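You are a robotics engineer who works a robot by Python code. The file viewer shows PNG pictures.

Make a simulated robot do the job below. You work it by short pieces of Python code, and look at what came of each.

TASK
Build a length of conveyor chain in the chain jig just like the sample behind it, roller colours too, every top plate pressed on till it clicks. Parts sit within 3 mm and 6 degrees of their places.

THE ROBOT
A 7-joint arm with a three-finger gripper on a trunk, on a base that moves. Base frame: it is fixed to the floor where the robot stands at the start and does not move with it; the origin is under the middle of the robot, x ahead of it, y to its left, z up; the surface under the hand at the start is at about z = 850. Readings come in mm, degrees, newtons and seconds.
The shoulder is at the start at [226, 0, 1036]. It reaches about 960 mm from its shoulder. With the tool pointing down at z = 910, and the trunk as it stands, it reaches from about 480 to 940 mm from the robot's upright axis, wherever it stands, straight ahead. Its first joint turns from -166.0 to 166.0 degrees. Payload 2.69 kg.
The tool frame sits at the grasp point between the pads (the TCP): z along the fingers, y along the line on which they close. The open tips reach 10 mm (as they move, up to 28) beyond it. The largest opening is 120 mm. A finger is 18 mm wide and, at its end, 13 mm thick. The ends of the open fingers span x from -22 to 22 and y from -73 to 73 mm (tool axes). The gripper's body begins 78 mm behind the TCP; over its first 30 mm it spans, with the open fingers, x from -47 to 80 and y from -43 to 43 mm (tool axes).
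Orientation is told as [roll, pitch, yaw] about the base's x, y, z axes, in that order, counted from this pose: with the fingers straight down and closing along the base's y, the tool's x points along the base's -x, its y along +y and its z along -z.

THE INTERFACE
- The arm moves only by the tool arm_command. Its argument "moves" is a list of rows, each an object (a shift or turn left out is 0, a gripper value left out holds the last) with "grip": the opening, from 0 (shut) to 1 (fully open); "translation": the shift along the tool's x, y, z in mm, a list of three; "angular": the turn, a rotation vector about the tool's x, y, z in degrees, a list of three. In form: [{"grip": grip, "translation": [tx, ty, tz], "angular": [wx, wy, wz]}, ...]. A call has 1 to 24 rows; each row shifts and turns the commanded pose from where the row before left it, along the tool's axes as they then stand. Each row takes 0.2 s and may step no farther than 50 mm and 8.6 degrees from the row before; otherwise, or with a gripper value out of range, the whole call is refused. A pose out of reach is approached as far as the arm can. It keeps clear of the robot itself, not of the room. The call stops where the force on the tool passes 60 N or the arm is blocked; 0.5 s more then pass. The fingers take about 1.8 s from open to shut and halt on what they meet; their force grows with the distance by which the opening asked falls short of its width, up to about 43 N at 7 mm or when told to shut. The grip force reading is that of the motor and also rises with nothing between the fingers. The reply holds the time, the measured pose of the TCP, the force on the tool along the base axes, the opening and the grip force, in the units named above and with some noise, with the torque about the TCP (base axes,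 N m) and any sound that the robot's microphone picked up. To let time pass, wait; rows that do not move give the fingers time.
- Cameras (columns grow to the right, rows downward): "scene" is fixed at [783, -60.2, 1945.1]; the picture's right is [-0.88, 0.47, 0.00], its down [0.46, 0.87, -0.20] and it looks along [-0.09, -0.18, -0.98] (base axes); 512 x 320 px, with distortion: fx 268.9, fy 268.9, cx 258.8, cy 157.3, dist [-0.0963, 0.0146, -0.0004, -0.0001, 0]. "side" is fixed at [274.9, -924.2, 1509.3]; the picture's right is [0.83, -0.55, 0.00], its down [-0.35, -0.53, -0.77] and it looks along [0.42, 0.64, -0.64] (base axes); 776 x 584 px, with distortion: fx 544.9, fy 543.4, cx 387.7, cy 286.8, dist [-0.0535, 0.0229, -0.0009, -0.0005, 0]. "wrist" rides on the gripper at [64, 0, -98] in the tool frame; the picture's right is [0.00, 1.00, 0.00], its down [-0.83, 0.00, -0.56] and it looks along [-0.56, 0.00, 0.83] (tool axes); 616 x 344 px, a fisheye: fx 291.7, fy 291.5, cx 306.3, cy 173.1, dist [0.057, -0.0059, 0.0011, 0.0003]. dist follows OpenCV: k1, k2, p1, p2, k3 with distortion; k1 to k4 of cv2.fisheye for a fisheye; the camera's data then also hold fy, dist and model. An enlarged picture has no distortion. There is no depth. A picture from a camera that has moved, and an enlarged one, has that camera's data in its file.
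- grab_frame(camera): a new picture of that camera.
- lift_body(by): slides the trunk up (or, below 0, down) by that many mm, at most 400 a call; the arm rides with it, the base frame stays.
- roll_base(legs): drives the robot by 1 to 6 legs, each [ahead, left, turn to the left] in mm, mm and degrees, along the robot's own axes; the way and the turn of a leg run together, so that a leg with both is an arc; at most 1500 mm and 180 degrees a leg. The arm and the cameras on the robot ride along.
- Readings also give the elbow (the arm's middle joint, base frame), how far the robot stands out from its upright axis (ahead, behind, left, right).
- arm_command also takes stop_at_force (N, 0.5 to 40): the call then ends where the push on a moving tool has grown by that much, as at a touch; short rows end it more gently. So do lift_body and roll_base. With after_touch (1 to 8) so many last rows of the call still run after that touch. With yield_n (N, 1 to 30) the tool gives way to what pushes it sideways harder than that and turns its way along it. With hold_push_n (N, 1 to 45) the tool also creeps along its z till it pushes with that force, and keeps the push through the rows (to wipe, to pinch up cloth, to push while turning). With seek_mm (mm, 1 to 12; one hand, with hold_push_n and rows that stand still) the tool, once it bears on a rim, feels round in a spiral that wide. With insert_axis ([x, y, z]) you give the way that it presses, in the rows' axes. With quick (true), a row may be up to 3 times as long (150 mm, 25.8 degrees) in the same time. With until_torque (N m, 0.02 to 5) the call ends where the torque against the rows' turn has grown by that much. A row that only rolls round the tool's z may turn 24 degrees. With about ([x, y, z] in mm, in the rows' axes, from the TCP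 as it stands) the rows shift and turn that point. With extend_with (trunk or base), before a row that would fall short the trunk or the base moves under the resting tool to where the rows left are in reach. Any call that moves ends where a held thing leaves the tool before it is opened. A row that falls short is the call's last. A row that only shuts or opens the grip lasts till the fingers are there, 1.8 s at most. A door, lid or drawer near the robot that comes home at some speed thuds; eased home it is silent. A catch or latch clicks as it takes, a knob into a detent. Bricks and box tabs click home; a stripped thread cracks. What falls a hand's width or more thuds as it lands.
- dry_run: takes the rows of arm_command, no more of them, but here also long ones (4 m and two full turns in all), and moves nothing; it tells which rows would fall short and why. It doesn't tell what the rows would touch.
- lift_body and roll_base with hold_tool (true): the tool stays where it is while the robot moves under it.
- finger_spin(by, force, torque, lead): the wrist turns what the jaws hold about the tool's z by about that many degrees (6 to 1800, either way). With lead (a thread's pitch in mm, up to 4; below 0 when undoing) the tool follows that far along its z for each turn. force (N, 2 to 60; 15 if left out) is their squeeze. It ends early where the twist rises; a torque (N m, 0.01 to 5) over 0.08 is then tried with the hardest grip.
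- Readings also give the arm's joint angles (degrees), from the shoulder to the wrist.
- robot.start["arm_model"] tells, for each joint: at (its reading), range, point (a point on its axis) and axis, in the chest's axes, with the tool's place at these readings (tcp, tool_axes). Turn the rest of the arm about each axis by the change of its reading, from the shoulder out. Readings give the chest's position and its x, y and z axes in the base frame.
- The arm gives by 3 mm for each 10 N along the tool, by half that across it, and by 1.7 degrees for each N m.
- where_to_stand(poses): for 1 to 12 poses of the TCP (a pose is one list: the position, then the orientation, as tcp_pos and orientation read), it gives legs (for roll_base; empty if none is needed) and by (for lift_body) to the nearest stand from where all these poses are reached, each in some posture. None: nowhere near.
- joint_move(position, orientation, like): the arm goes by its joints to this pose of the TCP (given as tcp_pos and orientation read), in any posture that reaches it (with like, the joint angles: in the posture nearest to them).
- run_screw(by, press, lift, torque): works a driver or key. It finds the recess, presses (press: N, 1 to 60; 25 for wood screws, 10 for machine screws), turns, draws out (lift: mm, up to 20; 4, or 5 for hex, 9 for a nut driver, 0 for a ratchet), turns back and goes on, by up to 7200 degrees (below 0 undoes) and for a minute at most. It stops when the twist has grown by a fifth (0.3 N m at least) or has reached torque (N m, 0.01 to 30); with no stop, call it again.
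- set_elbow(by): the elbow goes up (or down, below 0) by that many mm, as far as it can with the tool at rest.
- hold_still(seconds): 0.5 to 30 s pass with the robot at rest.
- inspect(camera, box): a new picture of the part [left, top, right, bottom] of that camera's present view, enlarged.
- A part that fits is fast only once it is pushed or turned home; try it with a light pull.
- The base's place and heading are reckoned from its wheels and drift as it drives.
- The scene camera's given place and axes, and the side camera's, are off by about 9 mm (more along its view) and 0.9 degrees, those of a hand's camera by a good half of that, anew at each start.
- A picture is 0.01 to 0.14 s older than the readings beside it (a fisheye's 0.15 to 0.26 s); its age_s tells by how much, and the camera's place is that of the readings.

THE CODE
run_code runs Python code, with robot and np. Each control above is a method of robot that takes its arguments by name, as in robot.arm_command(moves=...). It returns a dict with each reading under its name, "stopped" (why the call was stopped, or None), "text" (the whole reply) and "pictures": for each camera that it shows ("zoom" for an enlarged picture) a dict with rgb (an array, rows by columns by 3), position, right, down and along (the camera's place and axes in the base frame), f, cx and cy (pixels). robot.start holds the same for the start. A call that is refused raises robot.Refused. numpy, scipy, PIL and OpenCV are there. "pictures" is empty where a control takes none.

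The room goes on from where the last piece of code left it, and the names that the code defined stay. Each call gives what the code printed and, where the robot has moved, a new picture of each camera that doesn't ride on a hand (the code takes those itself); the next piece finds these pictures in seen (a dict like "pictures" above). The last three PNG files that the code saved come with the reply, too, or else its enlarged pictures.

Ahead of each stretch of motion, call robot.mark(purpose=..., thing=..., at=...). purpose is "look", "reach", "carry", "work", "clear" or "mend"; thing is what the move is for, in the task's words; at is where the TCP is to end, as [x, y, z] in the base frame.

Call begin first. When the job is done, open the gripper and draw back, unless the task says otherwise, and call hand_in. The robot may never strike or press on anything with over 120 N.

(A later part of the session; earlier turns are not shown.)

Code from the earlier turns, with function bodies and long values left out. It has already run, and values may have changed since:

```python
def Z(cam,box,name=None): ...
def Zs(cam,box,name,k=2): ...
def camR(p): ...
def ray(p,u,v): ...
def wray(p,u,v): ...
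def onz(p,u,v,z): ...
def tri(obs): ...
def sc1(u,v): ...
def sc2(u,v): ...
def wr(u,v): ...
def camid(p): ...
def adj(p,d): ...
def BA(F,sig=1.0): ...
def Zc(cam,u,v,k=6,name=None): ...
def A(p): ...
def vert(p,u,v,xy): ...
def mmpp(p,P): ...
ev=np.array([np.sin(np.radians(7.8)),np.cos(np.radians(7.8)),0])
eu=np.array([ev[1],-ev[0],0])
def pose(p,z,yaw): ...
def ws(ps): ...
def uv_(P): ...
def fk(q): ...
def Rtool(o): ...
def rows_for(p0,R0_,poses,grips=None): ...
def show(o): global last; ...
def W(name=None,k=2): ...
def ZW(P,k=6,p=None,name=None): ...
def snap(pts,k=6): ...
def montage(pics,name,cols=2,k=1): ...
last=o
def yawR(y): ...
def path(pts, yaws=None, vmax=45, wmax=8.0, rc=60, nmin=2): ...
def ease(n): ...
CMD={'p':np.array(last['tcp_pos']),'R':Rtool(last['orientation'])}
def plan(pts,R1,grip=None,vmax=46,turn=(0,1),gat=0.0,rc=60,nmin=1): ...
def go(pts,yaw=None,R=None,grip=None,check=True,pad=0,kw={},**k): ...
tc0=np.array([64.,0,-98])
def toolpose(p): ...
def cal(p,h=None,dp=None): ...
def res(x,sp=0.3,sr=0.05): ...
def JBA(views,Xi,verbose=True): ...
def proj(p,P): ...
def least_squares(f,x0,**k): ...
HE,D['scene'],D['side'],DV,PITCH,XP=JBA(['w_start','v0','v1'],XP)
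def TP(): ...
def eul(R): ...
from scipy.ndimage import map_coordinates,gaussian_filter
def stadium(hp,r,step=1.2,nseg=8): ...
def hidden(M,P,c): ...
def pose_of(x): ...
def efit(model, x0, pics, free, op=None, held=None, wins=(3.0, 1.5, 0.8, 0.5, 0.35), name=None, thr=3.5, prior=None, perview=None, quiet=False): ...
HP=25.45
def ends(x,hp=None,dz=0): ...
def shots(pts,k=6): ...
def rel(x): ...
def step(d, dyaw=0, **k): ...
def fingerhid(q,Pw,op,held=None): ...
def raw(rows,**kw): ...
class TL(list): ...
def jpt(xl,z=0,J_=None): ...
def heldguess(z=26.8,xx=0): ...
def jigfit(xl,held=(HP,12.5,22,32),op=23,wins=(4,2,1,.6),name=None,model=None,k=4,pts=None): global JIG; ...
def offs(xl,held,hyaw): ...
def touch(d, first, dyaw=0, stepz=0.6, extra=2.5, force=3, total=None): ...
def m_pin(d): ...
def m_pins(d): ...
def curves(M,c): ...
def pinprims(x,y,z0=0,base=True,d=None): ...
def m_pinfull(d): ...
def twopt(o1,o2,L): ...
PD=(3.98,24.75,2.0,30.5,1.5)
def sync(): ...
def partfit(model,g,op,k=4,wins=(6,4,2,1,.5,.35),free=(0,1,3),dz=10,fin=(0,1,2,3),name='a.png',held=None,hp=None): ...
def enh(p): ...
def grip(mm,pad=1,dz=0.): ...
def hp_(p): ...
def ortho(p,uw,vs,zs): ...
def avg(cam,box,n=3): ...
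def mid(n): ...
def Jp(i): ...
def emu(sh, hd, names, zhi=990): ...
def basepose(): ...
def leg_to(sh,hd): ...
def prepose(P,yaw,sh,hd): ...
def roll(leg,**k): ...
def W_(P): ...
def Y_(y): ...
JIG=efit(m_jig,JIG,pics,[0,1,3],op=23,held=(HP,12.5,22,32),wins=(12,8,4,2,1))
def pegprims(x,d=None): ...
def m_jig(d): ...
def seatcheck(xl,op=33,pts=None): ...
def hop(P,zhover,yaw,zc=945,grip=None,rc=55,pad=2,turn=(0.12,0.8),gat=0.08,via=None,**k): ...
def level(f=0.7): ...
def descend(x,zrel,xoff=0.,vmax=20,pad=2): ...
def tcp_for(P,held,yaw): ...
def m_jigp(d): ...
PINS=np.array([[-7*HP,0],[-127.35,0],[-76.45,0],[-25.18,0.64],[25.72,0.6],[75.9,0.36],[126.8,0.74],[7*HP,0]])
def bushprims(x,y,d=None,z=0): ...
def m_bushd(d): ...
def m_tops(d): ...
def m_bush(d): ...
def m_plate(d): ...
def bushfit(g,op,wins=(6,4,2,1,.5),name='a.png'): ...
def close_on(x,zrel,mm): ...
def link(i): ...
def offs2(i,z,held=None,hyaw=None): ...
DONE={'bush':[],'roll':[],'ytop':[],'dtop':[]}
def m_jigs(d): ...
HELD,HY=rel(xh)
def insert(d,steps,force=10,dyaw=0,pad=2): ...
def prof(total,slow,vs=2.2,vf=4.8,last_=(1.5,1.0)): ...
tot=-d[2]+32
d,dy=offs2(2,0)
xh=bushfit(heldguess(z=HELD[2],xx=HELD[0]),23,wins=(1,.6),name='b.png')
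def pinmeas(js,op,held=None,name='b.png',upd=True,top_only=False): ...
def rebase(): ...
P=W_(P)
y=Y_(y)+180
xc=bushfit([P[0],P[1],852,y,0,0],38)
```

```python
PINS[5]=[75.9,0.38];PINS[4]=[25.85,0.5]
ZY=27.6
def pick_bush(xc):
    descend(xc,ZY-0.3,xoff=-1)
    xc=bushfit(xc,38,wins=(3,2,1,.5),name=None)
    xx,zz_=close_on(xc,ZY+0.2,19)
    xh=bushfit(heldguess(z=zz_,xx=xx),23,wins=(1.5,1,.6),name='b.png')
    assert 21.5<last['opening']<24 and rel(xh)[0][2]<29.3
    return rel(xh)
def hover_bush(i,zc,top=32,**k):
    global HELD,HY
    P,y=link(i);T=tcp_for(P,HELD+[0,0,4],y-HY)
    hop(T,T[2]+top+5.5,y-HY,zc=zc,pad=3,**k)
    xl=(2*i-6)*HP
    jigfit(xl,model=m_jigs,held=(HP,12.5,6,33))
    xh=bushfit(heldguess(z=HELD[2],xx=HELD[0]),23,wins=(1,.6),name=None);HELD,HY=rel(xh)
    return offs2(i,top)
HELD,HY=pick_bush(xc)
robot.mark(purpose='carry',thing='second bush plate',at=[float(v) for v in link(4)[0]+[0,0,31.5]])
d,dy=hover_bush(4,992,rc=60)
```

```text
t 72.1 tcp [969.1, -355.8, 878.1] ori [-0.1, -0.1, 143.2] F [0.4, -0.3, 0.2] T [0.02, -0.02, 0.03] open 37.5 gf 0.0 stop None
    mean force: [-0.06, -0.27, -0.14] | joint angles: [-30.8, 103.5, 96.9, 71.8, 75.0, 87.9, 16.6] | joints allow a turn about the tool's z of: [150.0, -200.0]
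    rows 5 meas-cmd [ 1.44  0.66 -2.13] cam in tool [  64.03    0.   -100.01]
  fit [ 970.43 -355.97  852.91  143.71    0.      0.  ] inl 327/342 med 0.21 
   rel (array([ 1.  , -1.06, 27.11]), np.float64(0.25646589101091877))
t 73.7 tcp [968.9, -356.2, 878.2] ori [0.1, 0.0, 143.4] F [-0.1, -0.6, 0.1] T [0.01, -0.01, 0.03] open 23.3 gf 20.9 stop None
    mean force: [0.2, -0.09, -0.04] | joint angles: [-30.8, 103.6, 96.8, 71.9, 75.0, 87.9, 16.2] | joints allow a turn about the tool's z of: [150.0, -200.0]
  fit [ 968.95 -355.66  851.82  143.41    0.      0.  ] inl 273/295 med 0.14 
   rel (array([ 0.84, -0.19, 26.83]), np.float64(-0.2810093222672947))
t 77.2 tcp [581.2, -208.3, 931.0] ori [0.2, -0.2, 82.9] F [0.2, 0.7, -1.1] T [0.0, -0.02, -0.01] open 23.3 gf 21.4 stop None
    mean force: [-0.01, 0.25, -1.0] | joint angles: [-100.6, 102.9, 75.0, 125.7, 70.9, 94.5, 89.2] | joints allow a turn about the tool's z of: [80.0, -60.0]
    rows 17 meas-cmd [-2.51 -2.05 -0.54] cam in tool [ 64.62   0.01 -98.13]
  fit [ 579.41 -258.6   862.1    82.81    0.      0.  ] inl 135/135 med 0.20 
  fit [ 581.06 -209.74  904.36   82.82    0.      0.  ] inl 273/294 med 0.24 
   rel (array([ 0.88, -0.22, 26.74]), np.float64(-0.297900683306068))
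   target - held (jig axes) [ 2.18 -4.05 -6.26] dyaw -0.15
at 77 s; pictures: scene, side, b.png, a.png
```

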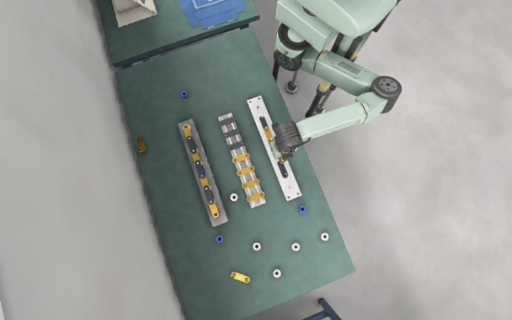

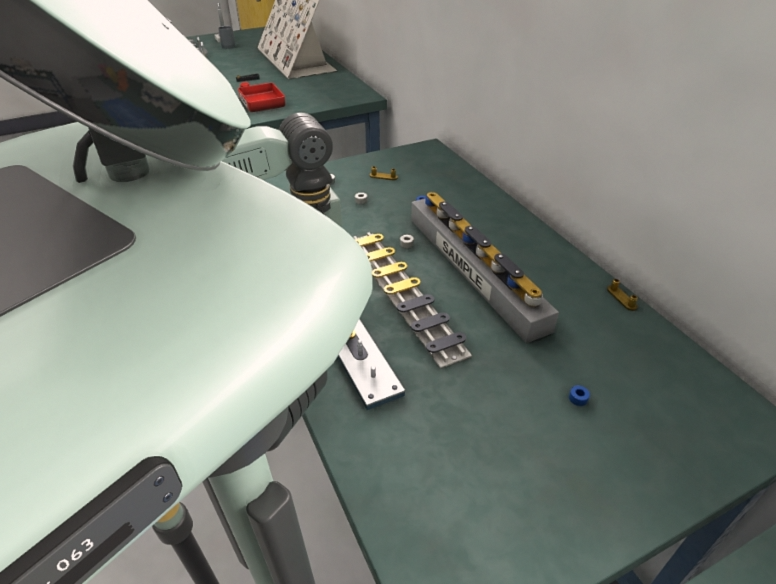

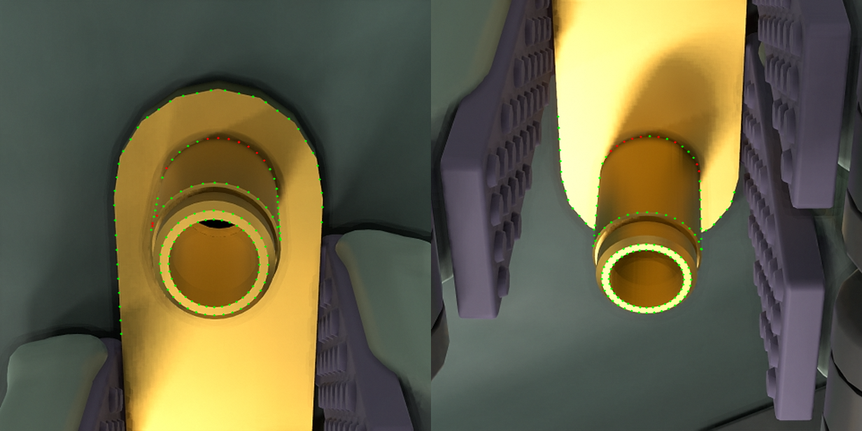

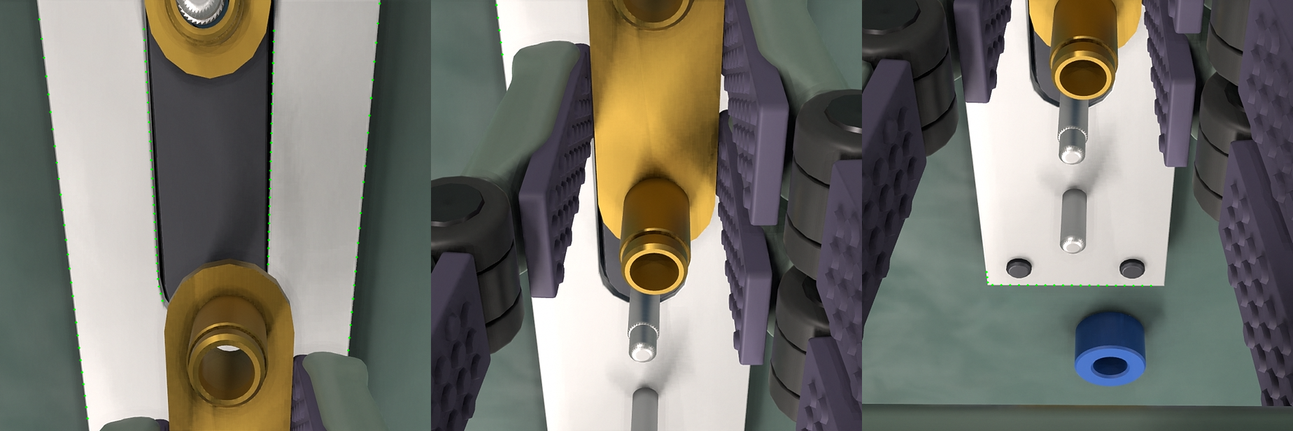

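```python
def jigfit(xl,held=(HP,12.5,22,32),op=23,wins=(4,2,1,.6),name=None,model=None,k=4,pts=None):
    global JIG
    t,R=TP();sg=np.sign(-R[:,0]@pose_of(JIG)[1][:,0])
    pics=shots(pts or [jpt(xl-sg*45),jpt(xl+sg*45),jpt(xl+sg*130)],k=k);o_=TL();model=model or m_jigs
    g=np.array(JIG);g[4:6]=0
    xj=efit(model,g,pics,[0,1,2,3],op=op,held=held,wins=wins,quiet=True)
    xj=efit(model,xj,pics,[0,1,2,3,4,5],op=op,held=held,name=o_,wins=(.6,.5),prior={4:(0,0.03),5:(0,0.03)})
    montage(o_,name or 'a.png',cols=3,k=0.7)
    assert efit.q>0.8
    JIG=xj;return xj
def seat_bush(i,d,dy,top=32):
    xl=(2*i-6)*HP
    step(d+[0,0,1.2],dy*0.7,vmax=6,pad=3)
    jigfit(xl,held=(HP,12.5,6,33),wins=(2,1,.6));d,dy=offs2(i,top)
    assert np.hypot(*d[:2])<2.0
    insert(d*0.8,prof(-d[2]+top-0.6,-d[2]+9+(12 if i in(0,6) else 0),vs=2.2 if i not in(0,6) else 2.8))
    jigfit(xl,held=(HP,12.5,6,33),wins=(2,1,.6));d,dy=offs2(i,0)
    xh=bushfit(heldguess(z=HELD[2],xx=HELD[0]),23,wins=(1,.6),name='b.png');print('plate top over jig',xh[2]-jpt(xl)[2]);return xh
jigfit(2*HP,held=(HP,12.5,6,33),wins=(1,.6));d,dy=offs2(4,32)
xh=seat_bush(4,d,dy)
```

```text
fit [ 579.43 -258.43  862.12   82.81    0.01   -0.  ] inl 142/140 med 0.20 
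   target - held (jig axes) [ 2.34 -4.05 -6.24] dyaw -0.15
t 78.3 tcp [586.8, -205.8, 925.9] ori [0.2, -0.1, 82.9] F [0.2, 0.0, -0.8] T [-0.01, -0.01, -0.03] open 23.3 gf 21.5 stop None
    mean force: [-0.16, 0.33, -0.47] | joint angles: [-99.7, 102.6, 75.9, 125.1, 71.7, 94.1, 89.2] | joints allow a turn about the tool's z of: [80.0, -70.0]
    rows 5 meas-cmd [-1.22 -1.37 -0.6 ] cam in tool [ 64.71   0.22 -98.51]
  fit [ 578.83 -258.32  862.45   82.77    0.01   -0.  ] inl 146/145 med 0.24 
   target - held (jig axes) [-0.81  1.23 -1.28] dyaw -0.20
t 81.3 tcp [586.6, -205.0, 893.6] ori [0.3, 0.0, 82.7] F [-3.6, -2.4, 0.9] T [-0.07, 0.08, -0.07] open 23.3 gf 20.8 stop None
    mean force: [-3.47, -2.31, 0.54] | joint angles: [-99.5, 100.6, 80.0, 126.5, 75.5, 92.0, 88.8] | joints allow a turn about the tool's z of: [80.0, -100.0]
  fit [ 579.14 -257.96  862.15   82.81    0.01   -0.02] inl 200/200 med 0.20 
   target - held (jig axes) [-0.96  1.25 -1.62] dyaw -0.04
  fit [ 586.51 -206.48  867.64   82.72    0.      0.  ] inl 241/297 med 0.62 
   rel (array([ 0.72, -0.26, 26.89]), np.float64(-0.29511434935682246))
plate top over jig 5.473184698543378
at 81 s; pictures: scene, side, a.png, b.png
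```

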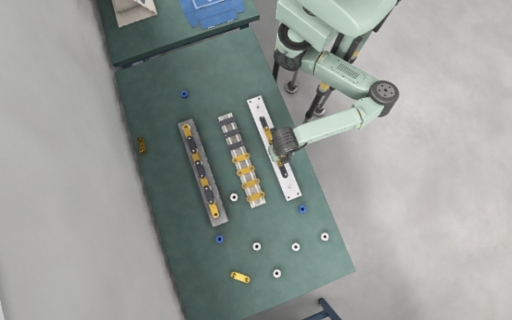

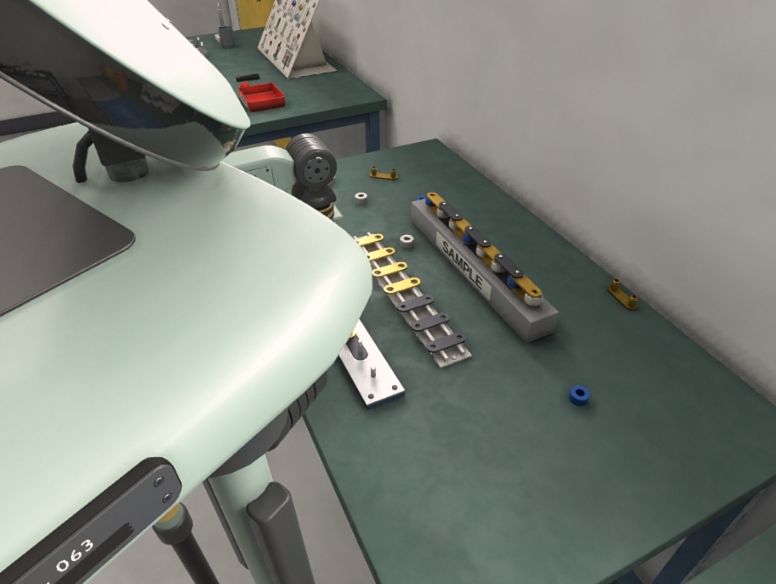

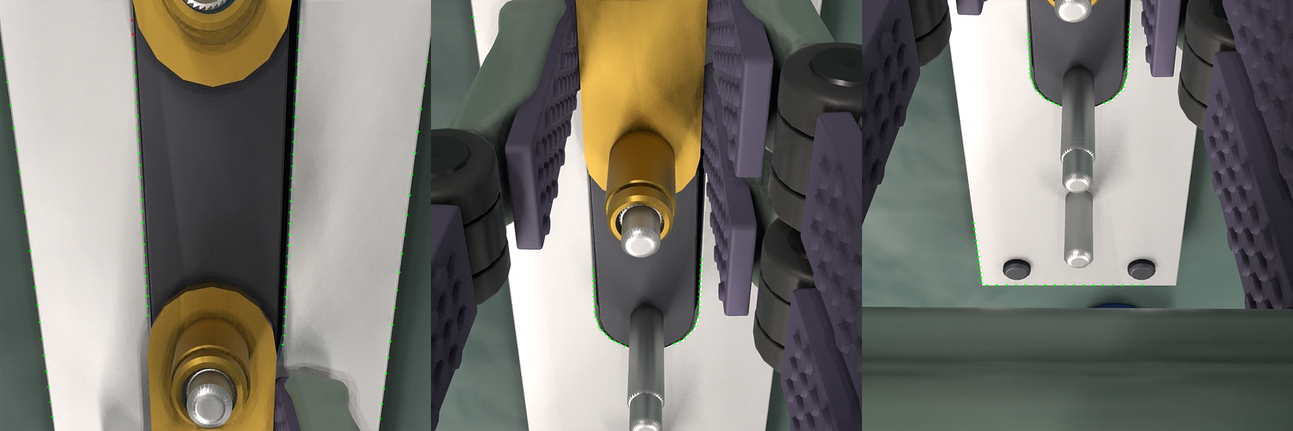

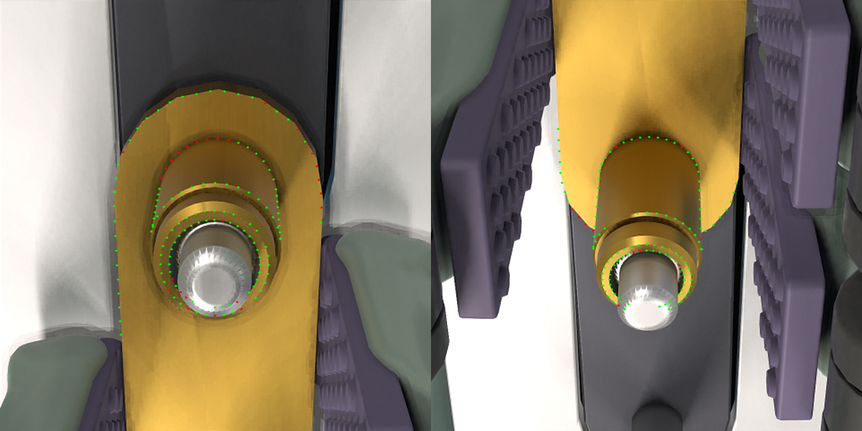

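```python
def release_bush(i,nxt=[]):
    xl=(2*i-6)*HP
    robot.mark(purpose='clear',thing='bush plate',at=[float(v) for v in CMD['p']])
    grip(36,pad=2);DONE['bush'].append(i)
    jigfit(xl,held=None,op=36,wins=(2,1,.6));P,y=link(i)
    x=bushfit([P[0],P[1],P[2]+4,y,0,0],36,wins=(1.5,1,.6),name=None);t,R=pose_of(JIG)
    e=[R.T@(q-t) for q in ends(x)];e.sort(key=lambda q:q[0]);print('   bushes in jig axes',e)
    for j,q in zip((i,i+1),e): BUSH[j]=q[:2]
    if nxt: pinmeas(nxt,36)
BUSH={2:np.array([-76.0,-0.7]),3:np.array([-25.1,0.0])}
release_bush(4,[6])
P,y=mid('bushC');P=W_(P);y=Y_(y);print(P,y)
EU=pose_of(JIG)[1]@np.array([0,-1.,0]);WALL=W_(1173*eu-380*ev)@EU;print('wall',WALL,'part',P@EU)
robot.mark(purpose='reach',thing='third bush plate',at=[float(P[0]),float(P[1]),878.])
hop(P-25*EU,925,80,zc=990,grip=38,pad=3,rc=70)
xc=bushfit([P[0],P[1],852,y,0,0],38);print(xc[:3]@EU,last['elbow']);W('b.png')
```

```text
t 82.5 tcp [587.5, -205.1, 892.4] ori [-0.1, 0.2, 82.7] F [-0.3, -0.3, 0.2] T [0.0, -0.03, 0.01] open 35.7 gf 0.0 stop None
    mean force: [-1.04, -0.45, -0.12] | joint angles: [-99.6, 100.3, 80.0, 126.4, 75.6, 91.7, 88.9] | joints allow a turn about the tool's z of: [80.0, -100.0]
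  fit [ 579.2  -258.61  861.46   82.75    0.01   -0.05] inl 272/290 med 0.23 
  fit [ 585.77 -209.36  872.96   82.75    0.      0.  ] inl 143/340 med 1.10 
   rel (array([ 3.45,  1.77, 19.95]), np.float64(-0.19846508630369897))
Traceback (most recent call last):
  File "code63", line 12, in <module>
    release_bush(4,[6])
    ~~~~~~~~~~~~^^^^^^^
  File "code63", line 7, in release_bush
    x=bushfit([P[0],P[1],P[2]+4,y,0,0],36,wins=(1.5,1,.6),name=None);t,R=pose_of(JIG)
  File "code55", line 11, in bushfit
    print('   rel',rel(x));assert efit.q>0.75;return x
                                  ^^^^^^^^^^^
AssertionError
at 83 s; pictures: scene, side, a.png
```

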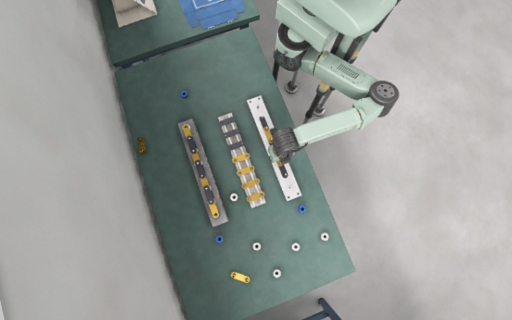

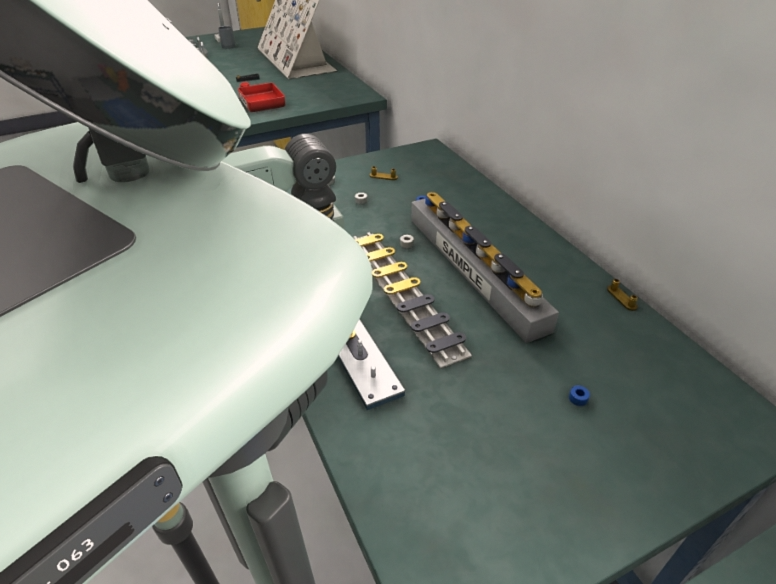

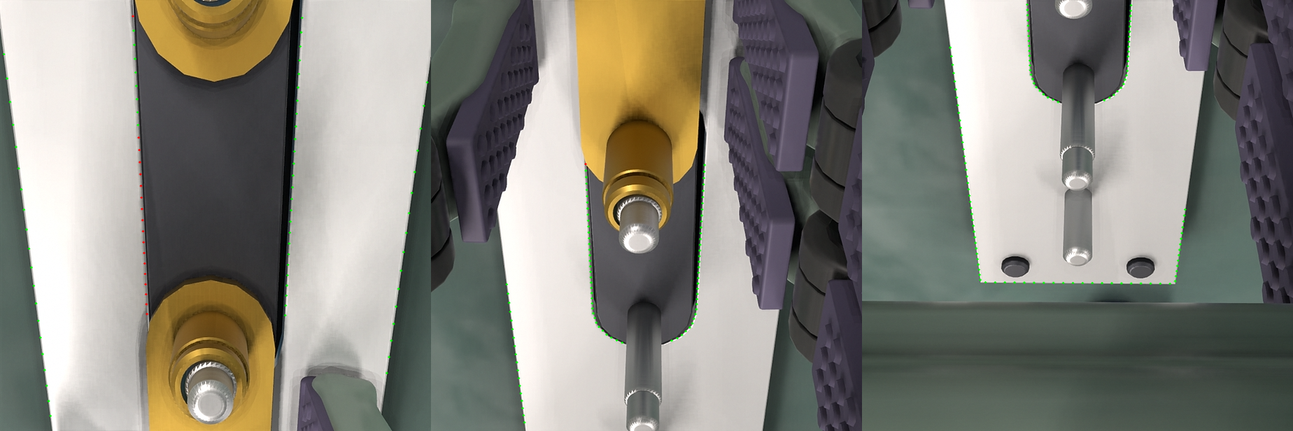

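```python
g=np.array(xh[:6]);g[2]=jpt(2*HP)[2]+4
pics=shots(ends(g,dz=8));o_=TL()
def m_bushon(d):
    M=[('pocket',0,HP,11.5,-4,0)]
    for s_ in(-1,1): M+=[m for m in bushprims(s_*HP,0)][:-1]+[('solid',s_*HP,0,4.0,0,28.3)]
    return M
x=efit(m_bushon,g,pics,[0,1,2,3],op=36,wins=(.8,.5,.35,.25),name=o_)
t,R=pose_of(JIG);print([R.T@(q-t) for q in ends(x)])
montage(o_,'a.png');montage(shots([jpt(-5,0)],k=3)+shots([jpt(105,0)],k=5),'b.png')
```

```text
fit [ 586.81 -206.87  865.78   82.44    0.      0.  ] inl 142/251 med 0.72 
[array([26.84, -0.89,  4.29]), array([77.74, -1.16,  4.25])]
at 83 s; pictures: a.png, b.png
```

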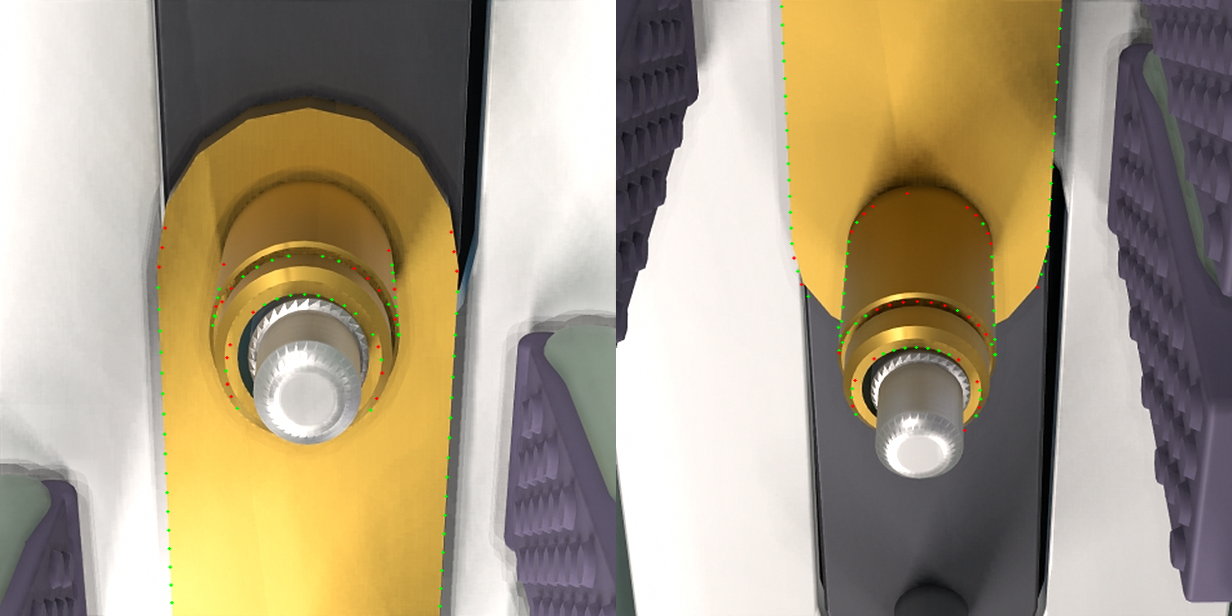

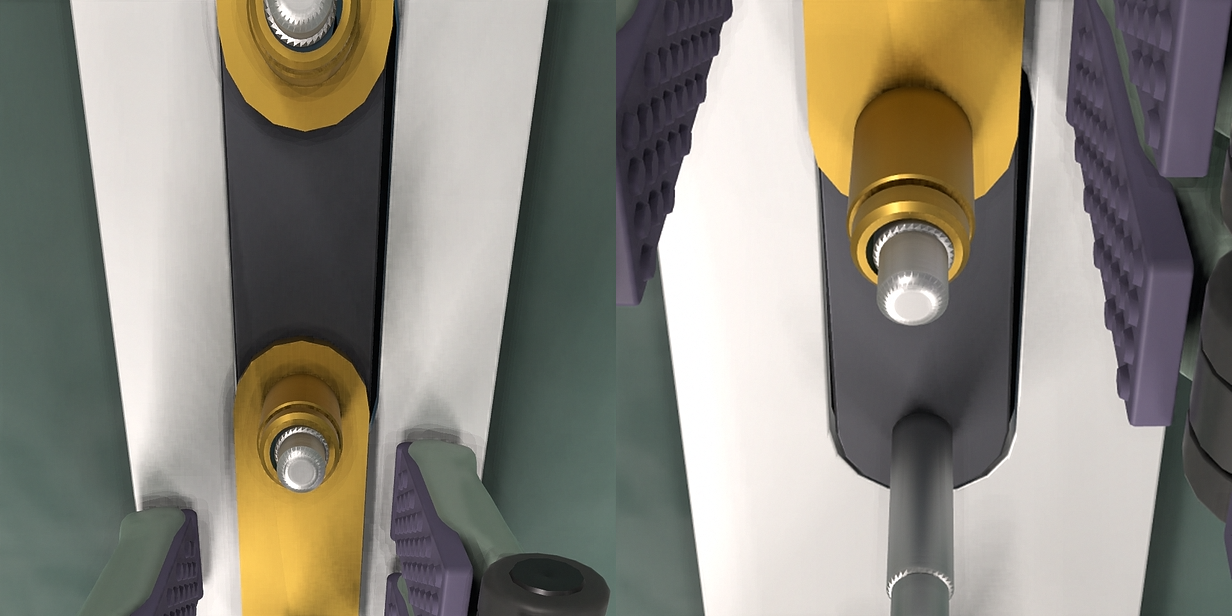

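```python
def gsearch(model,x0,pics,op=None,held=None,rx=2.0,ry=2.0,rz=0.0,ryaw=0.0,st=0.2,cap=10.,sig=1.3):
    x0=np.array(x0,float);t,R=pose_of(x0);pre=[]
    for q in pics:
        c=R.T@(q['position']-t);M=model(x0[6:]);P,T,K=curves(M,c);Pw=t+P@R.T;K=K&~hidden(M,P,c)&~fingerhid(q,Pw,op,held)
        uv=proj(q,Pw);K&=(uv[:,0]>5)&(uv[:,0]<610)&(uv[:,1]>5)&(uv[:,1]<610)
        if K.sum()<3: continue
        P,Pw,uv=P[K],Pw[K],uv[K];tt=proj(q,Pw+0.1*T[K]@R.T)-uv;tt/=np.linalg.norm(tt,axis=1)[:,None];nn=np.c_[-tt[:,1],tt[:,0]]
        Js=[proj(q,Pw+R[:,i])-uv for i in range(3)]+[proj(q,Pw+np.radians(1)*np.cross([0,0,1.],Pw-t))-uv]
        ppm=q['f']/np.mean((Pw-q['position'])@q['along']);im=gaussian_filter(q['rgb'].astype(np.float32),(max(sig,st*ppm*0.5),)*2+(0,));gy,gx=np.gradient(im,axis=(0,1))
        pre.append((uv,nn,np.array(Js),gx,gy))
    ax=[np.arange(-r_,r_+1e-6,s_) if r_>0 else np.zeros(1) for r_,s_ in((rx,st),(ry,st),(rz,2*st),(ryaw,2.5*st))]
    Gd=np.stack(np.meshgrid(*ax,indexing='ij'),-1).reshape(-1,4);S_=np.zeros(len(Gd))
    for uv,nn,Js,gx,gy in pre:
        for i in range(0,len(Gd),3000):
            U=np.rint(uv[None]+np.einsum('gk,knd->gnd',Gd[i:i+3000],Js)).astype(int).clip(0,gx.shape[0]-1)
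            g=np.linalg.norm(gx[U[...,1],U[...,0]]*nn[None,:,0,None]+gy[U[...,1],U[...,0]]*nn[None,:,1,None],axis=-1);S_[i:i+3000]+=np.tanh(g/cap).sum(1)
    b_=Gd[S_.argmax()];x=x0.copy();x[:3]+=R@b_[:3];x[3]+=b_[3];return x
def rfit(model,g,pics,op,held=None,free=(0,1,2,3),name='a.png',thr=2.5,**k):
    x=gsearch(model,g,pics,op,held,**k);o_=TL()
    x=efit(model,x,pics,free,op=op,held=held,wins=(.35,.3,.25),name=o_,thr=thr)
    if isinstance(name,list): name+=o_
    elif name: montage(o_,name,k=0.7)
    return x
def injig(P): t,R=pose_of(JIG);return R.T@(np.array(P[:3])-t)
def bush_on(i,op,name='a.png'):
    P,y=link(i);g=[P[0],P[1],P[2]+4,y,0,0]
    x=rfit(m_bushon,g,shots(ends(g,dz=8)),op,rx=2,ry=2,rz=1.6,ryaw=1,name=name)
    e=sorted([injig(q) for q in ends(x)],key=lambda q:q[0]);print('   bushes in jig axes',e)
    for j,q in zip((i,i+1),e): BUSH[j]=q[:2]
def pinmeas(js,op,held=None,name='b.png',top_only=False):
    o_=TL();t,R=pose_of(JIG)
    for j in js:
        P=t+R@[PINS[j][0],PINS[j][1],0];pics=shots([P+[0,0,24]])
        mdl=(lambda d:pinprims(0,0,z0=5,base=False)) if not top_only else (lambda d:pinprims(0,0,z0=24,base=False)[1:])
        x=rfit(mdl,[P[0],P[1],P[2],JIG[3],0,0],pics,op,held,free=(0,1),name=o_,rx=1.8,ry=1.8,st=0.1)
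        q=injig(x)[:2];print('   pin',j,q,'was',PINS[j])
        if efit.q>0.6: PINS[j]=q
    montage([i[158:458,158:458] for i in o_],name,cols=4)
bush_on(4,36);pinmeas([4,5],36,top_only=True,name='c.png');pinmeas([6],36)
```

```text
fit [ 586.72 -207.79  865.85   82.54    0.      0.  ] inl 227/249 med 0.17 
   bushes in jig axes [array([25.92, -0.95,  4.37]), array([76.82, -1.14,  4.32])]
  fit [ 583.06 -233.03  861.49   82.75    0.      0.  ] inl 35/35 med 0.31 
   pin 4 [25.87 -0.61] was [25.85  0.5 ]
  fit [ 589.72 -182.46  861.53   82.75    0.      0.  ] inl 32/36 med 0.62 
   pin 5 [76.87 -0.83] was [75.9   0.38]
  fit [ 595.4  -131.76  861.57   82.75    0.      0.  ] inl 39/52 med 0.38 
   pin 6 [127.88  -0.06] was [126.8    0.74]
at 83 s; pictures: a.png, c.png, b.png
```

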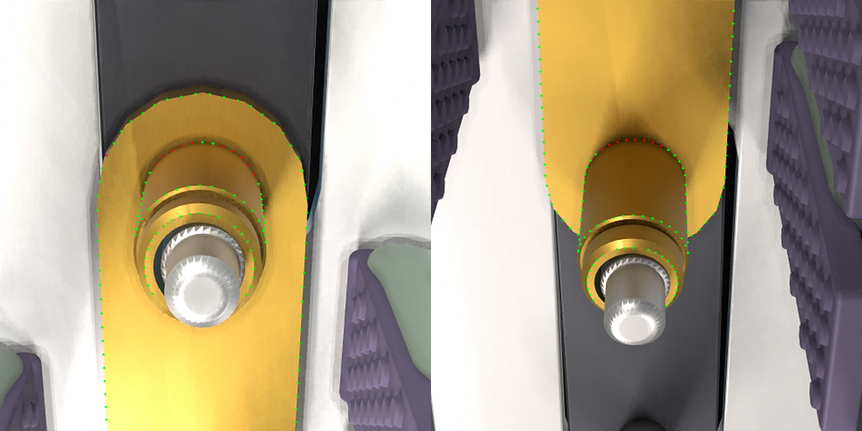

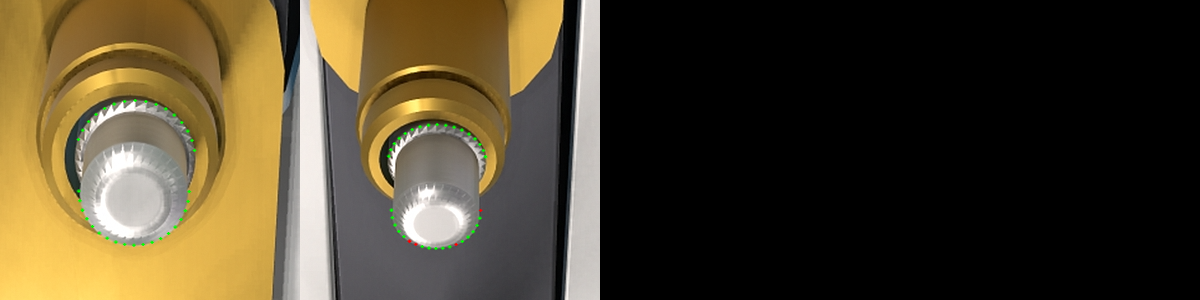

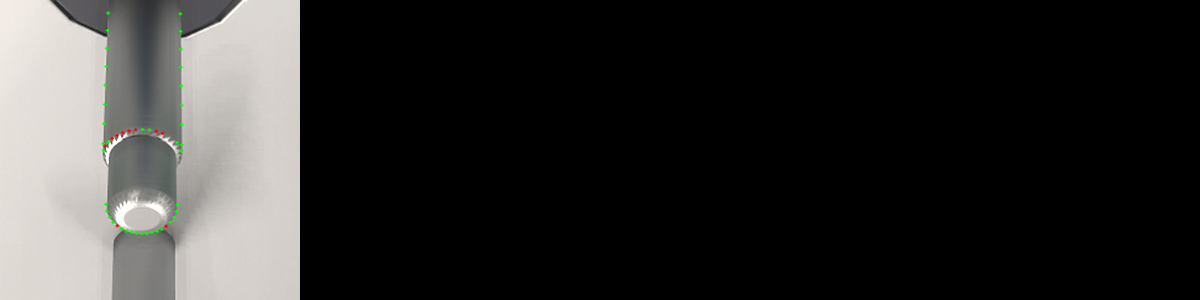

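```python
P,y=mid('bushC');P=W_(P);y=Y_(y);print(P,y)
EU=pose_of(JIG)[1]@np.array([0,-1.,0]);WALL=W_(1173*eu-380*ev)@EU;print('wall',WALL,'part',P@EU)
robot.mark(purpose='reach',thing='third bush plate',at=[float(P[0]),float(P[1]),878.])
CMD['p']=CMD['p']+[1,0,0]
hop(P-25*EU,920,80,zc=988,grip=38,pad=3,rc=70)
xc=bushfit([P[0],P[1],852,y,0,0],38);print(xc[:3]@EU,TP()[0]@EU,last['elbow']);W('b.png')
```

```text
[1056.84 -518.77  871.42] 76.99910730067884
wall 1168.3534771140908 part 1113.7237734057505
t 86.6 tcp [1031.9, -516.1, 919.3] ori [0.3, 0.1, 79.9] F [0.0, -0.8, 0.2] T [-0.03, 0.02, -0.03] open 37.6 gf 0.0 stop None
    mean force: [0.01, -0.19, -0.34] | joint angles: [-7.1, 104.0, 95.4, 53.6, 75.4, 94.3, 73.2] | joints allow a turn about the tool's z of: [100.0, -250.0]
    rows 20 meas-cmd [-0.14 -0.48 -0.7 ] cam in tool [ 63.81   0.25 -98.19]
  fit [1056.21 -516.72  851.3    77.72    0.      0.  ] inl 245/264 med 0.17 
   rel (array([ -3.28, -24.94,  68.13]), np.float64(-2.60548249847632))
1112.8376661905331 1088.0480382735811 [698.4, -385.8, 1121.1]
at 87 s; pictures: scene, side, a.png, b.png
```

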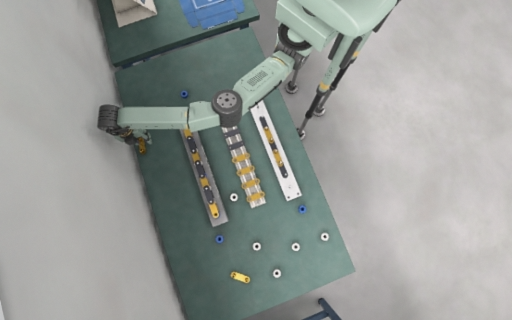

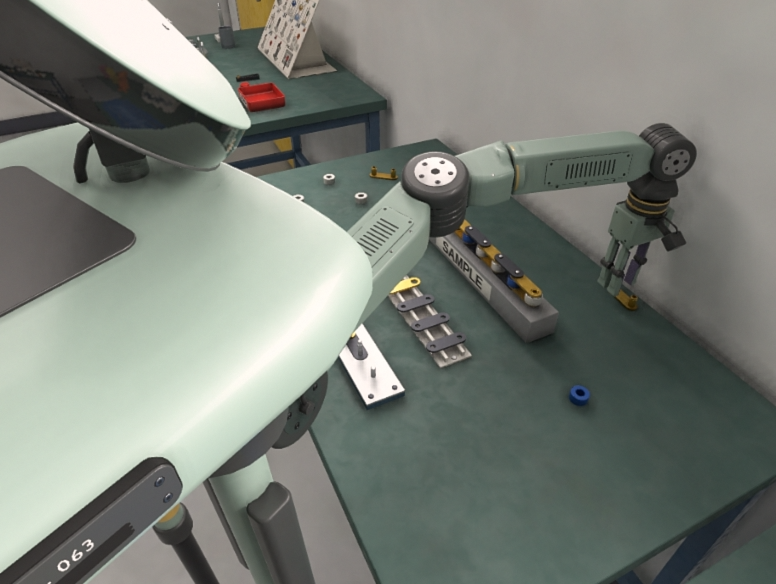

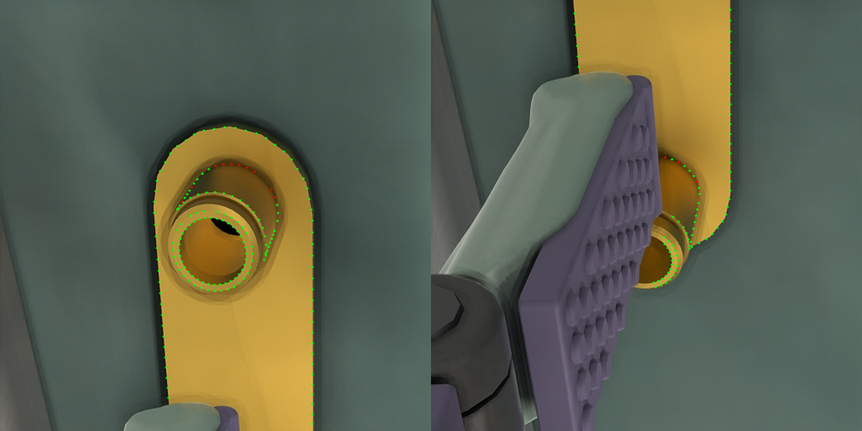

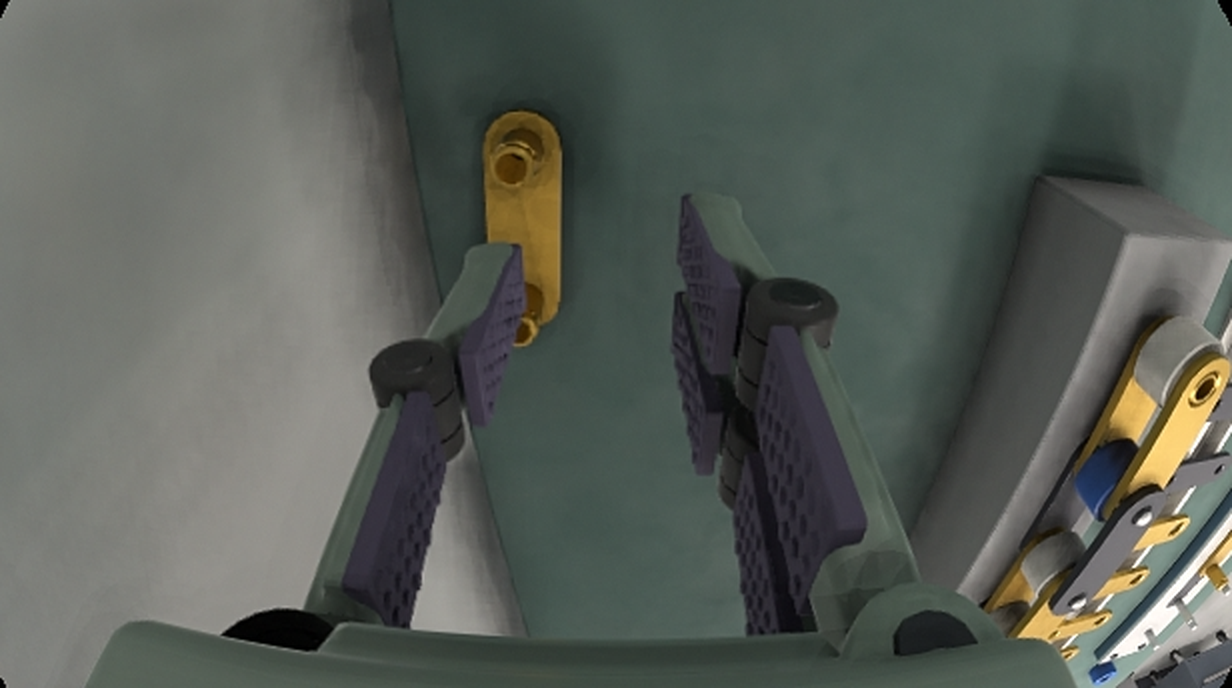

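```python
t,R=TP();d=xc[:3]-(t+yawR(79)@[-1,0,ZY+0.2])-3*EU
p0=CMD['p'];go([p0+[d[0],d[1],-10],p0+d],yaw=eul(CMD['R'])[2]-1.2,vmax=5,rc=12,pad=3,kw={'stop_at_force':8})
xc=bushfit(xc,38,wins=(4,2,1,.5))
```

```text
t 90.0 tcp [1051.8, -517.5, 878.1] ori [-0.2, 0.0, 79.0] F [-0.6, -0.7, 1.6] T [-0.08, 0.04, 0.01] open 37.6 gf 0.0 stop None
    mean force: [-0.26, -0.4, 0.9] | joint angles: [-3.4, 100.1, 97.3, 47.4, 77.8, 91.4, 77.1] | joints allow a turn about the tool's z of: [90.0, -250.0]
    rows 16 meas-cmd [-1.93 -0.3  -1.47] cam in tool [ 65.22  -1.82 -99.09]
  fit [1056.81 -517.25  852.62   77.7     0.      0.  ] inl 320/343 med 0.21 
   rel (array([-2.22, -3.14, 26.69]), np.float64(-1.5385939338908088))
at 90 s; pictures: scene, side, a.png
```

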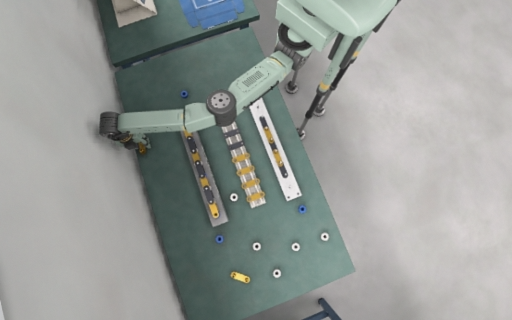

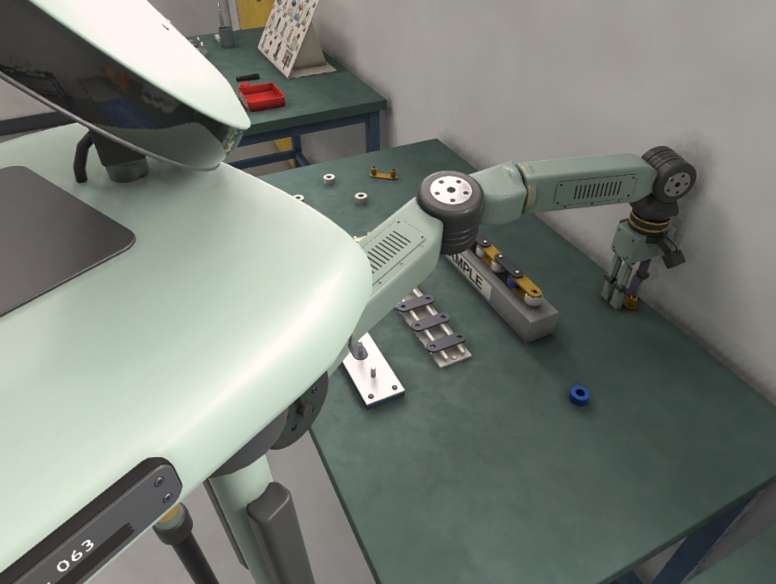

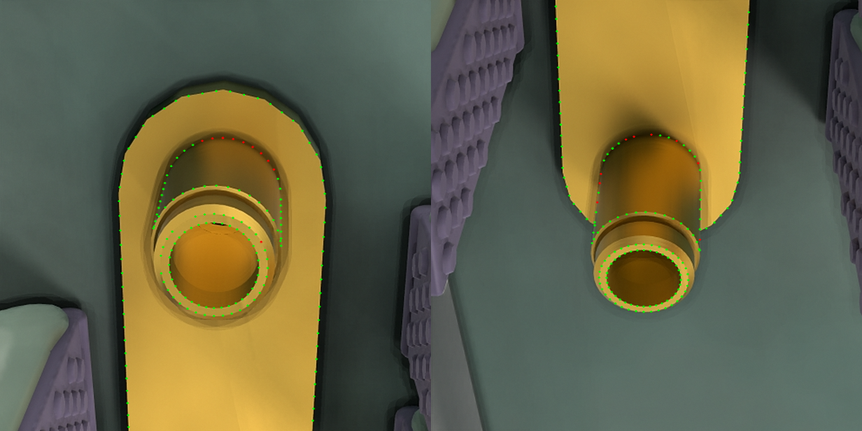

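```python
raw([{'grip':19/120,'translation':[0,0,-0.4]},{'grip':19/120},{'translation':[0,0,0]},{'translation':[0,0,0]}])
xh=bushfit(heldguess(z=26.9,xx=-2.2),23,wins=(1.5,1,.6),name='b.png');HELD,HY=rel(xh)
assert 21.5<last['opening']<24
P,y=link(6);T=tcp_for(P,HELD+[0,0,4],y-HY)
robot.mark(purpose='carry',thing='third bush plate',at=[float(v) for v in T])
p0=CMD['p'];q=p0-45*EU
go([[q[0],q[1],992],[T[0]+2,T[1],992],[T[0]+2,T[1],T[2]+37.5]],yaw=y-HY,rc=60,pad=3,turn=(0.2,0.8))
jigfit(6*HP,held=(HP,12.5,6,33),pts=[jpt(6*HP-45),jpt(6*HP+45)])
xh=bushfit(heldguess(z=HELD[2],xx=HELD[0]),23,wins=(1,.6),name=None);HELD,HY=rel(xh)
d,dy=offs2(6,32)
```

```text
t 91.6 tcp [1054.5, -517.9, 878.0] ori [-0.2, 0.0, 79.0] F [-0.6, -0.2, -0.2] T [-0.01, 0.02, -0.02] open 23.2 gf 21.0 stop None
    mean force: [-0.21, 0.35, 0.13] | joint angles: [-3.2, 100.1, 97.3, 46.9, 77.8, 91.5, 77.4] | joints allow a turn about the tool's z of: [90.0, -250.0]
  fit [1055.89 -517.29  851.25   79.12    0.      0.  ] inl 280/295 med 0.19 
   rel (array([-0.9 , -0.19, 26.74]), np.float64(-0.16111841569210128))
t 95.9 tcp [600.1, -109.3, 927.6] ori [0.1, 0.1, 82.9] F [0.0, -0.2, -1.0] T [0.0, 0.01, 0.0] open 23.2 gf 20.8 stop None
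    mean force: [0.19, 0.22, -0.91] | joint angles: [-95.6, 100.3, 78.5, 107.8, 76.6, 97.7, 102.8] | joints allow a turn about the tool's z of: [70.0, -120.0]
    rows 21 meas-cmd [-0.15 -1.61 -2.24] cam in tool [ 63.1    0.5  -99.19]
  fit [ 579.06 -257.53  862.66   82.75    0.     -0.  ] inl 114/114 med 0.21 
  fit [ 600.09 -107.27  902.06   82.83    0.      0.  ] inl 284/294 med 0.30 
   rel (array([-0.97, -0.26, 26.83]), np.float64(-0.1533947926038337))
   target - held (jig axes) [ 1.3   1.86 -3.39] dyaw -0.01
at 96 s; pictures: scene, side, b.png, a.png
```

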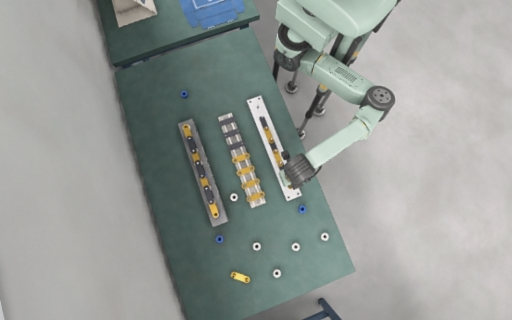

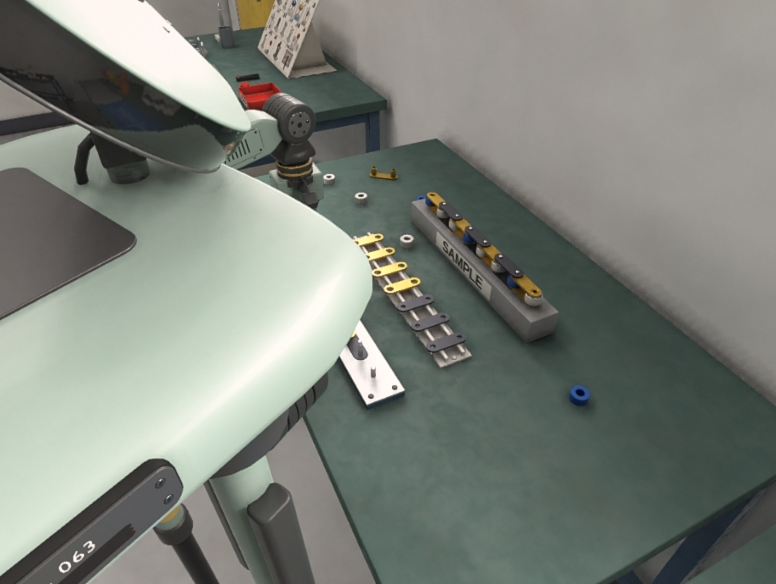

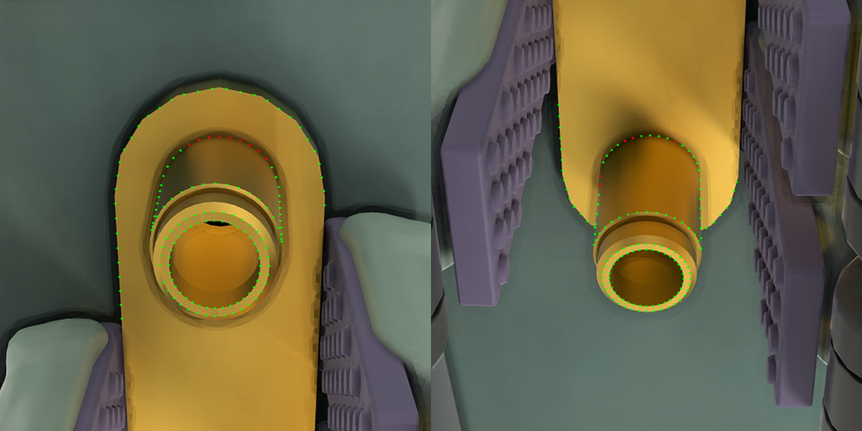

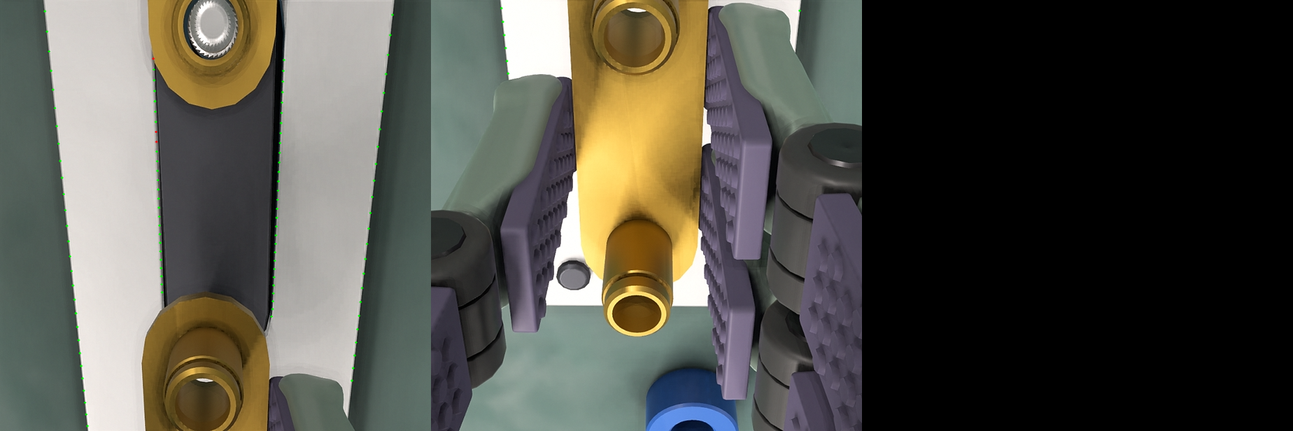

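```python
_curves2=curves
def curves(M,c):
    P,T,K=_curves2([m for m in M if m[0]!='link']+[('line',[0,0,-500],[1,0,-500],1)],c);K[np.isclose(P[:,2],-500)]=False;P=[P];T=[T];K=[K]
    for m in M:
        if m[0]=='link':
            _,a_,b_,r,z=m;mm=(a_+b_)/2;e=(b_-a_)/np.linalg.norm(b_-a_);Rm=np.array([[e[0],-e[1]],[e[1],e[0]]]);p,t=stadium(HP,r)
            P.append(np.c_[p@Rm.T+mm,np.full(len(p),z)]);T.append(np.c_[t@Rm.T,np.zeros(len(p))]);K.append(np.ones(len(p),bool))
    return np.concatenate(P),np.concatenate(T),np.concatenate(K)
_fh=fingerhid
def fingerhid(q,Pw,op,held=None):
    if not isinstance(held,list): return _fh(q,Pw,op,held)
    h=_fh(q,Pw,op,None);P=(Pw-q['t'])@q['R'];c=tc0+HE[:3];Q=P[:,None]+(c-P)[:,None]*np.linspace(0,1,300)[None,:,None];x,y,z=Q[...,0],Q[...,1],Q[...,2]
    for x0,y0,hp,r,z0,z1 in held: h|=((np.hypot(np.maximum(abs(x-x0)-hp,0),y-y0)<r)&(z>z0)&(z<z1)).any(1)
    return h
def Hbush(): return [(HELD[0],HELD[1],HP,12.2,HELD[2]-.3,HELD[2]+4.5)]+[(HELD[0]+s_*HP,HELD[1],0,7.2,HELD[2]-21,HELD[2]) for s_ in(-1,1)]
def m_jigs(d):
    M=m_jig(d)
    for i in range(8): M.append(('solid',PINS[i][0],PINS[i][1],4.6,0,33 if 0<i<7 else 21))
    for i in DONE['bush']:
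        M.append(('slab',(2*i-6)*HP,HP,12.6,-0.5,3.4))
        for j in(i,i+1): M.append(('solid',PINS[j][0],PINS[j][1],7.3,0,24.5))
        if i in USE and i not in DONE['ytop']: M.append(('link',BUSH[i],BUSH[i+1],11.5,4.3))
    for j in DONE['roll']: M.append(('solid',PINS[j][0],PINS[j][1],15.8,3.5,20))
    for i in DONE['ytop']: M.append(('slab',(2*i-6)*HP,HP,12.6,19.5,28))
    for i in DONE['dtop']: M.append(('slab',(2*i-6)*HP,HP,12.6,24,33))
    return M
USE={4}
jigfit(6*HP,held=Hbush(),pts=[jpt(6*HP-45),jpt(6*HP+45)],wins=(3,2,1,.6));d,dy=offs2(6,32)
pinmeas([5],23,held=Hbush(),top_only=True)
```

```text
fit [ 579.1  -257.38  862.64   82.76    0.01    0.01] inl 148/152 med 0.22 
   target - held (jig axes) [ 1.46  1.86 -3.45] dyaw -0.00
  fit [ 589.64 -181.5   862.62   82.76    0.      0.  ] inl 11/13 med 0.32 
   pin 5 [76.59 -0.89] was [76.87 -0.83]
at 96 s; pictures: a.png, b.png
```

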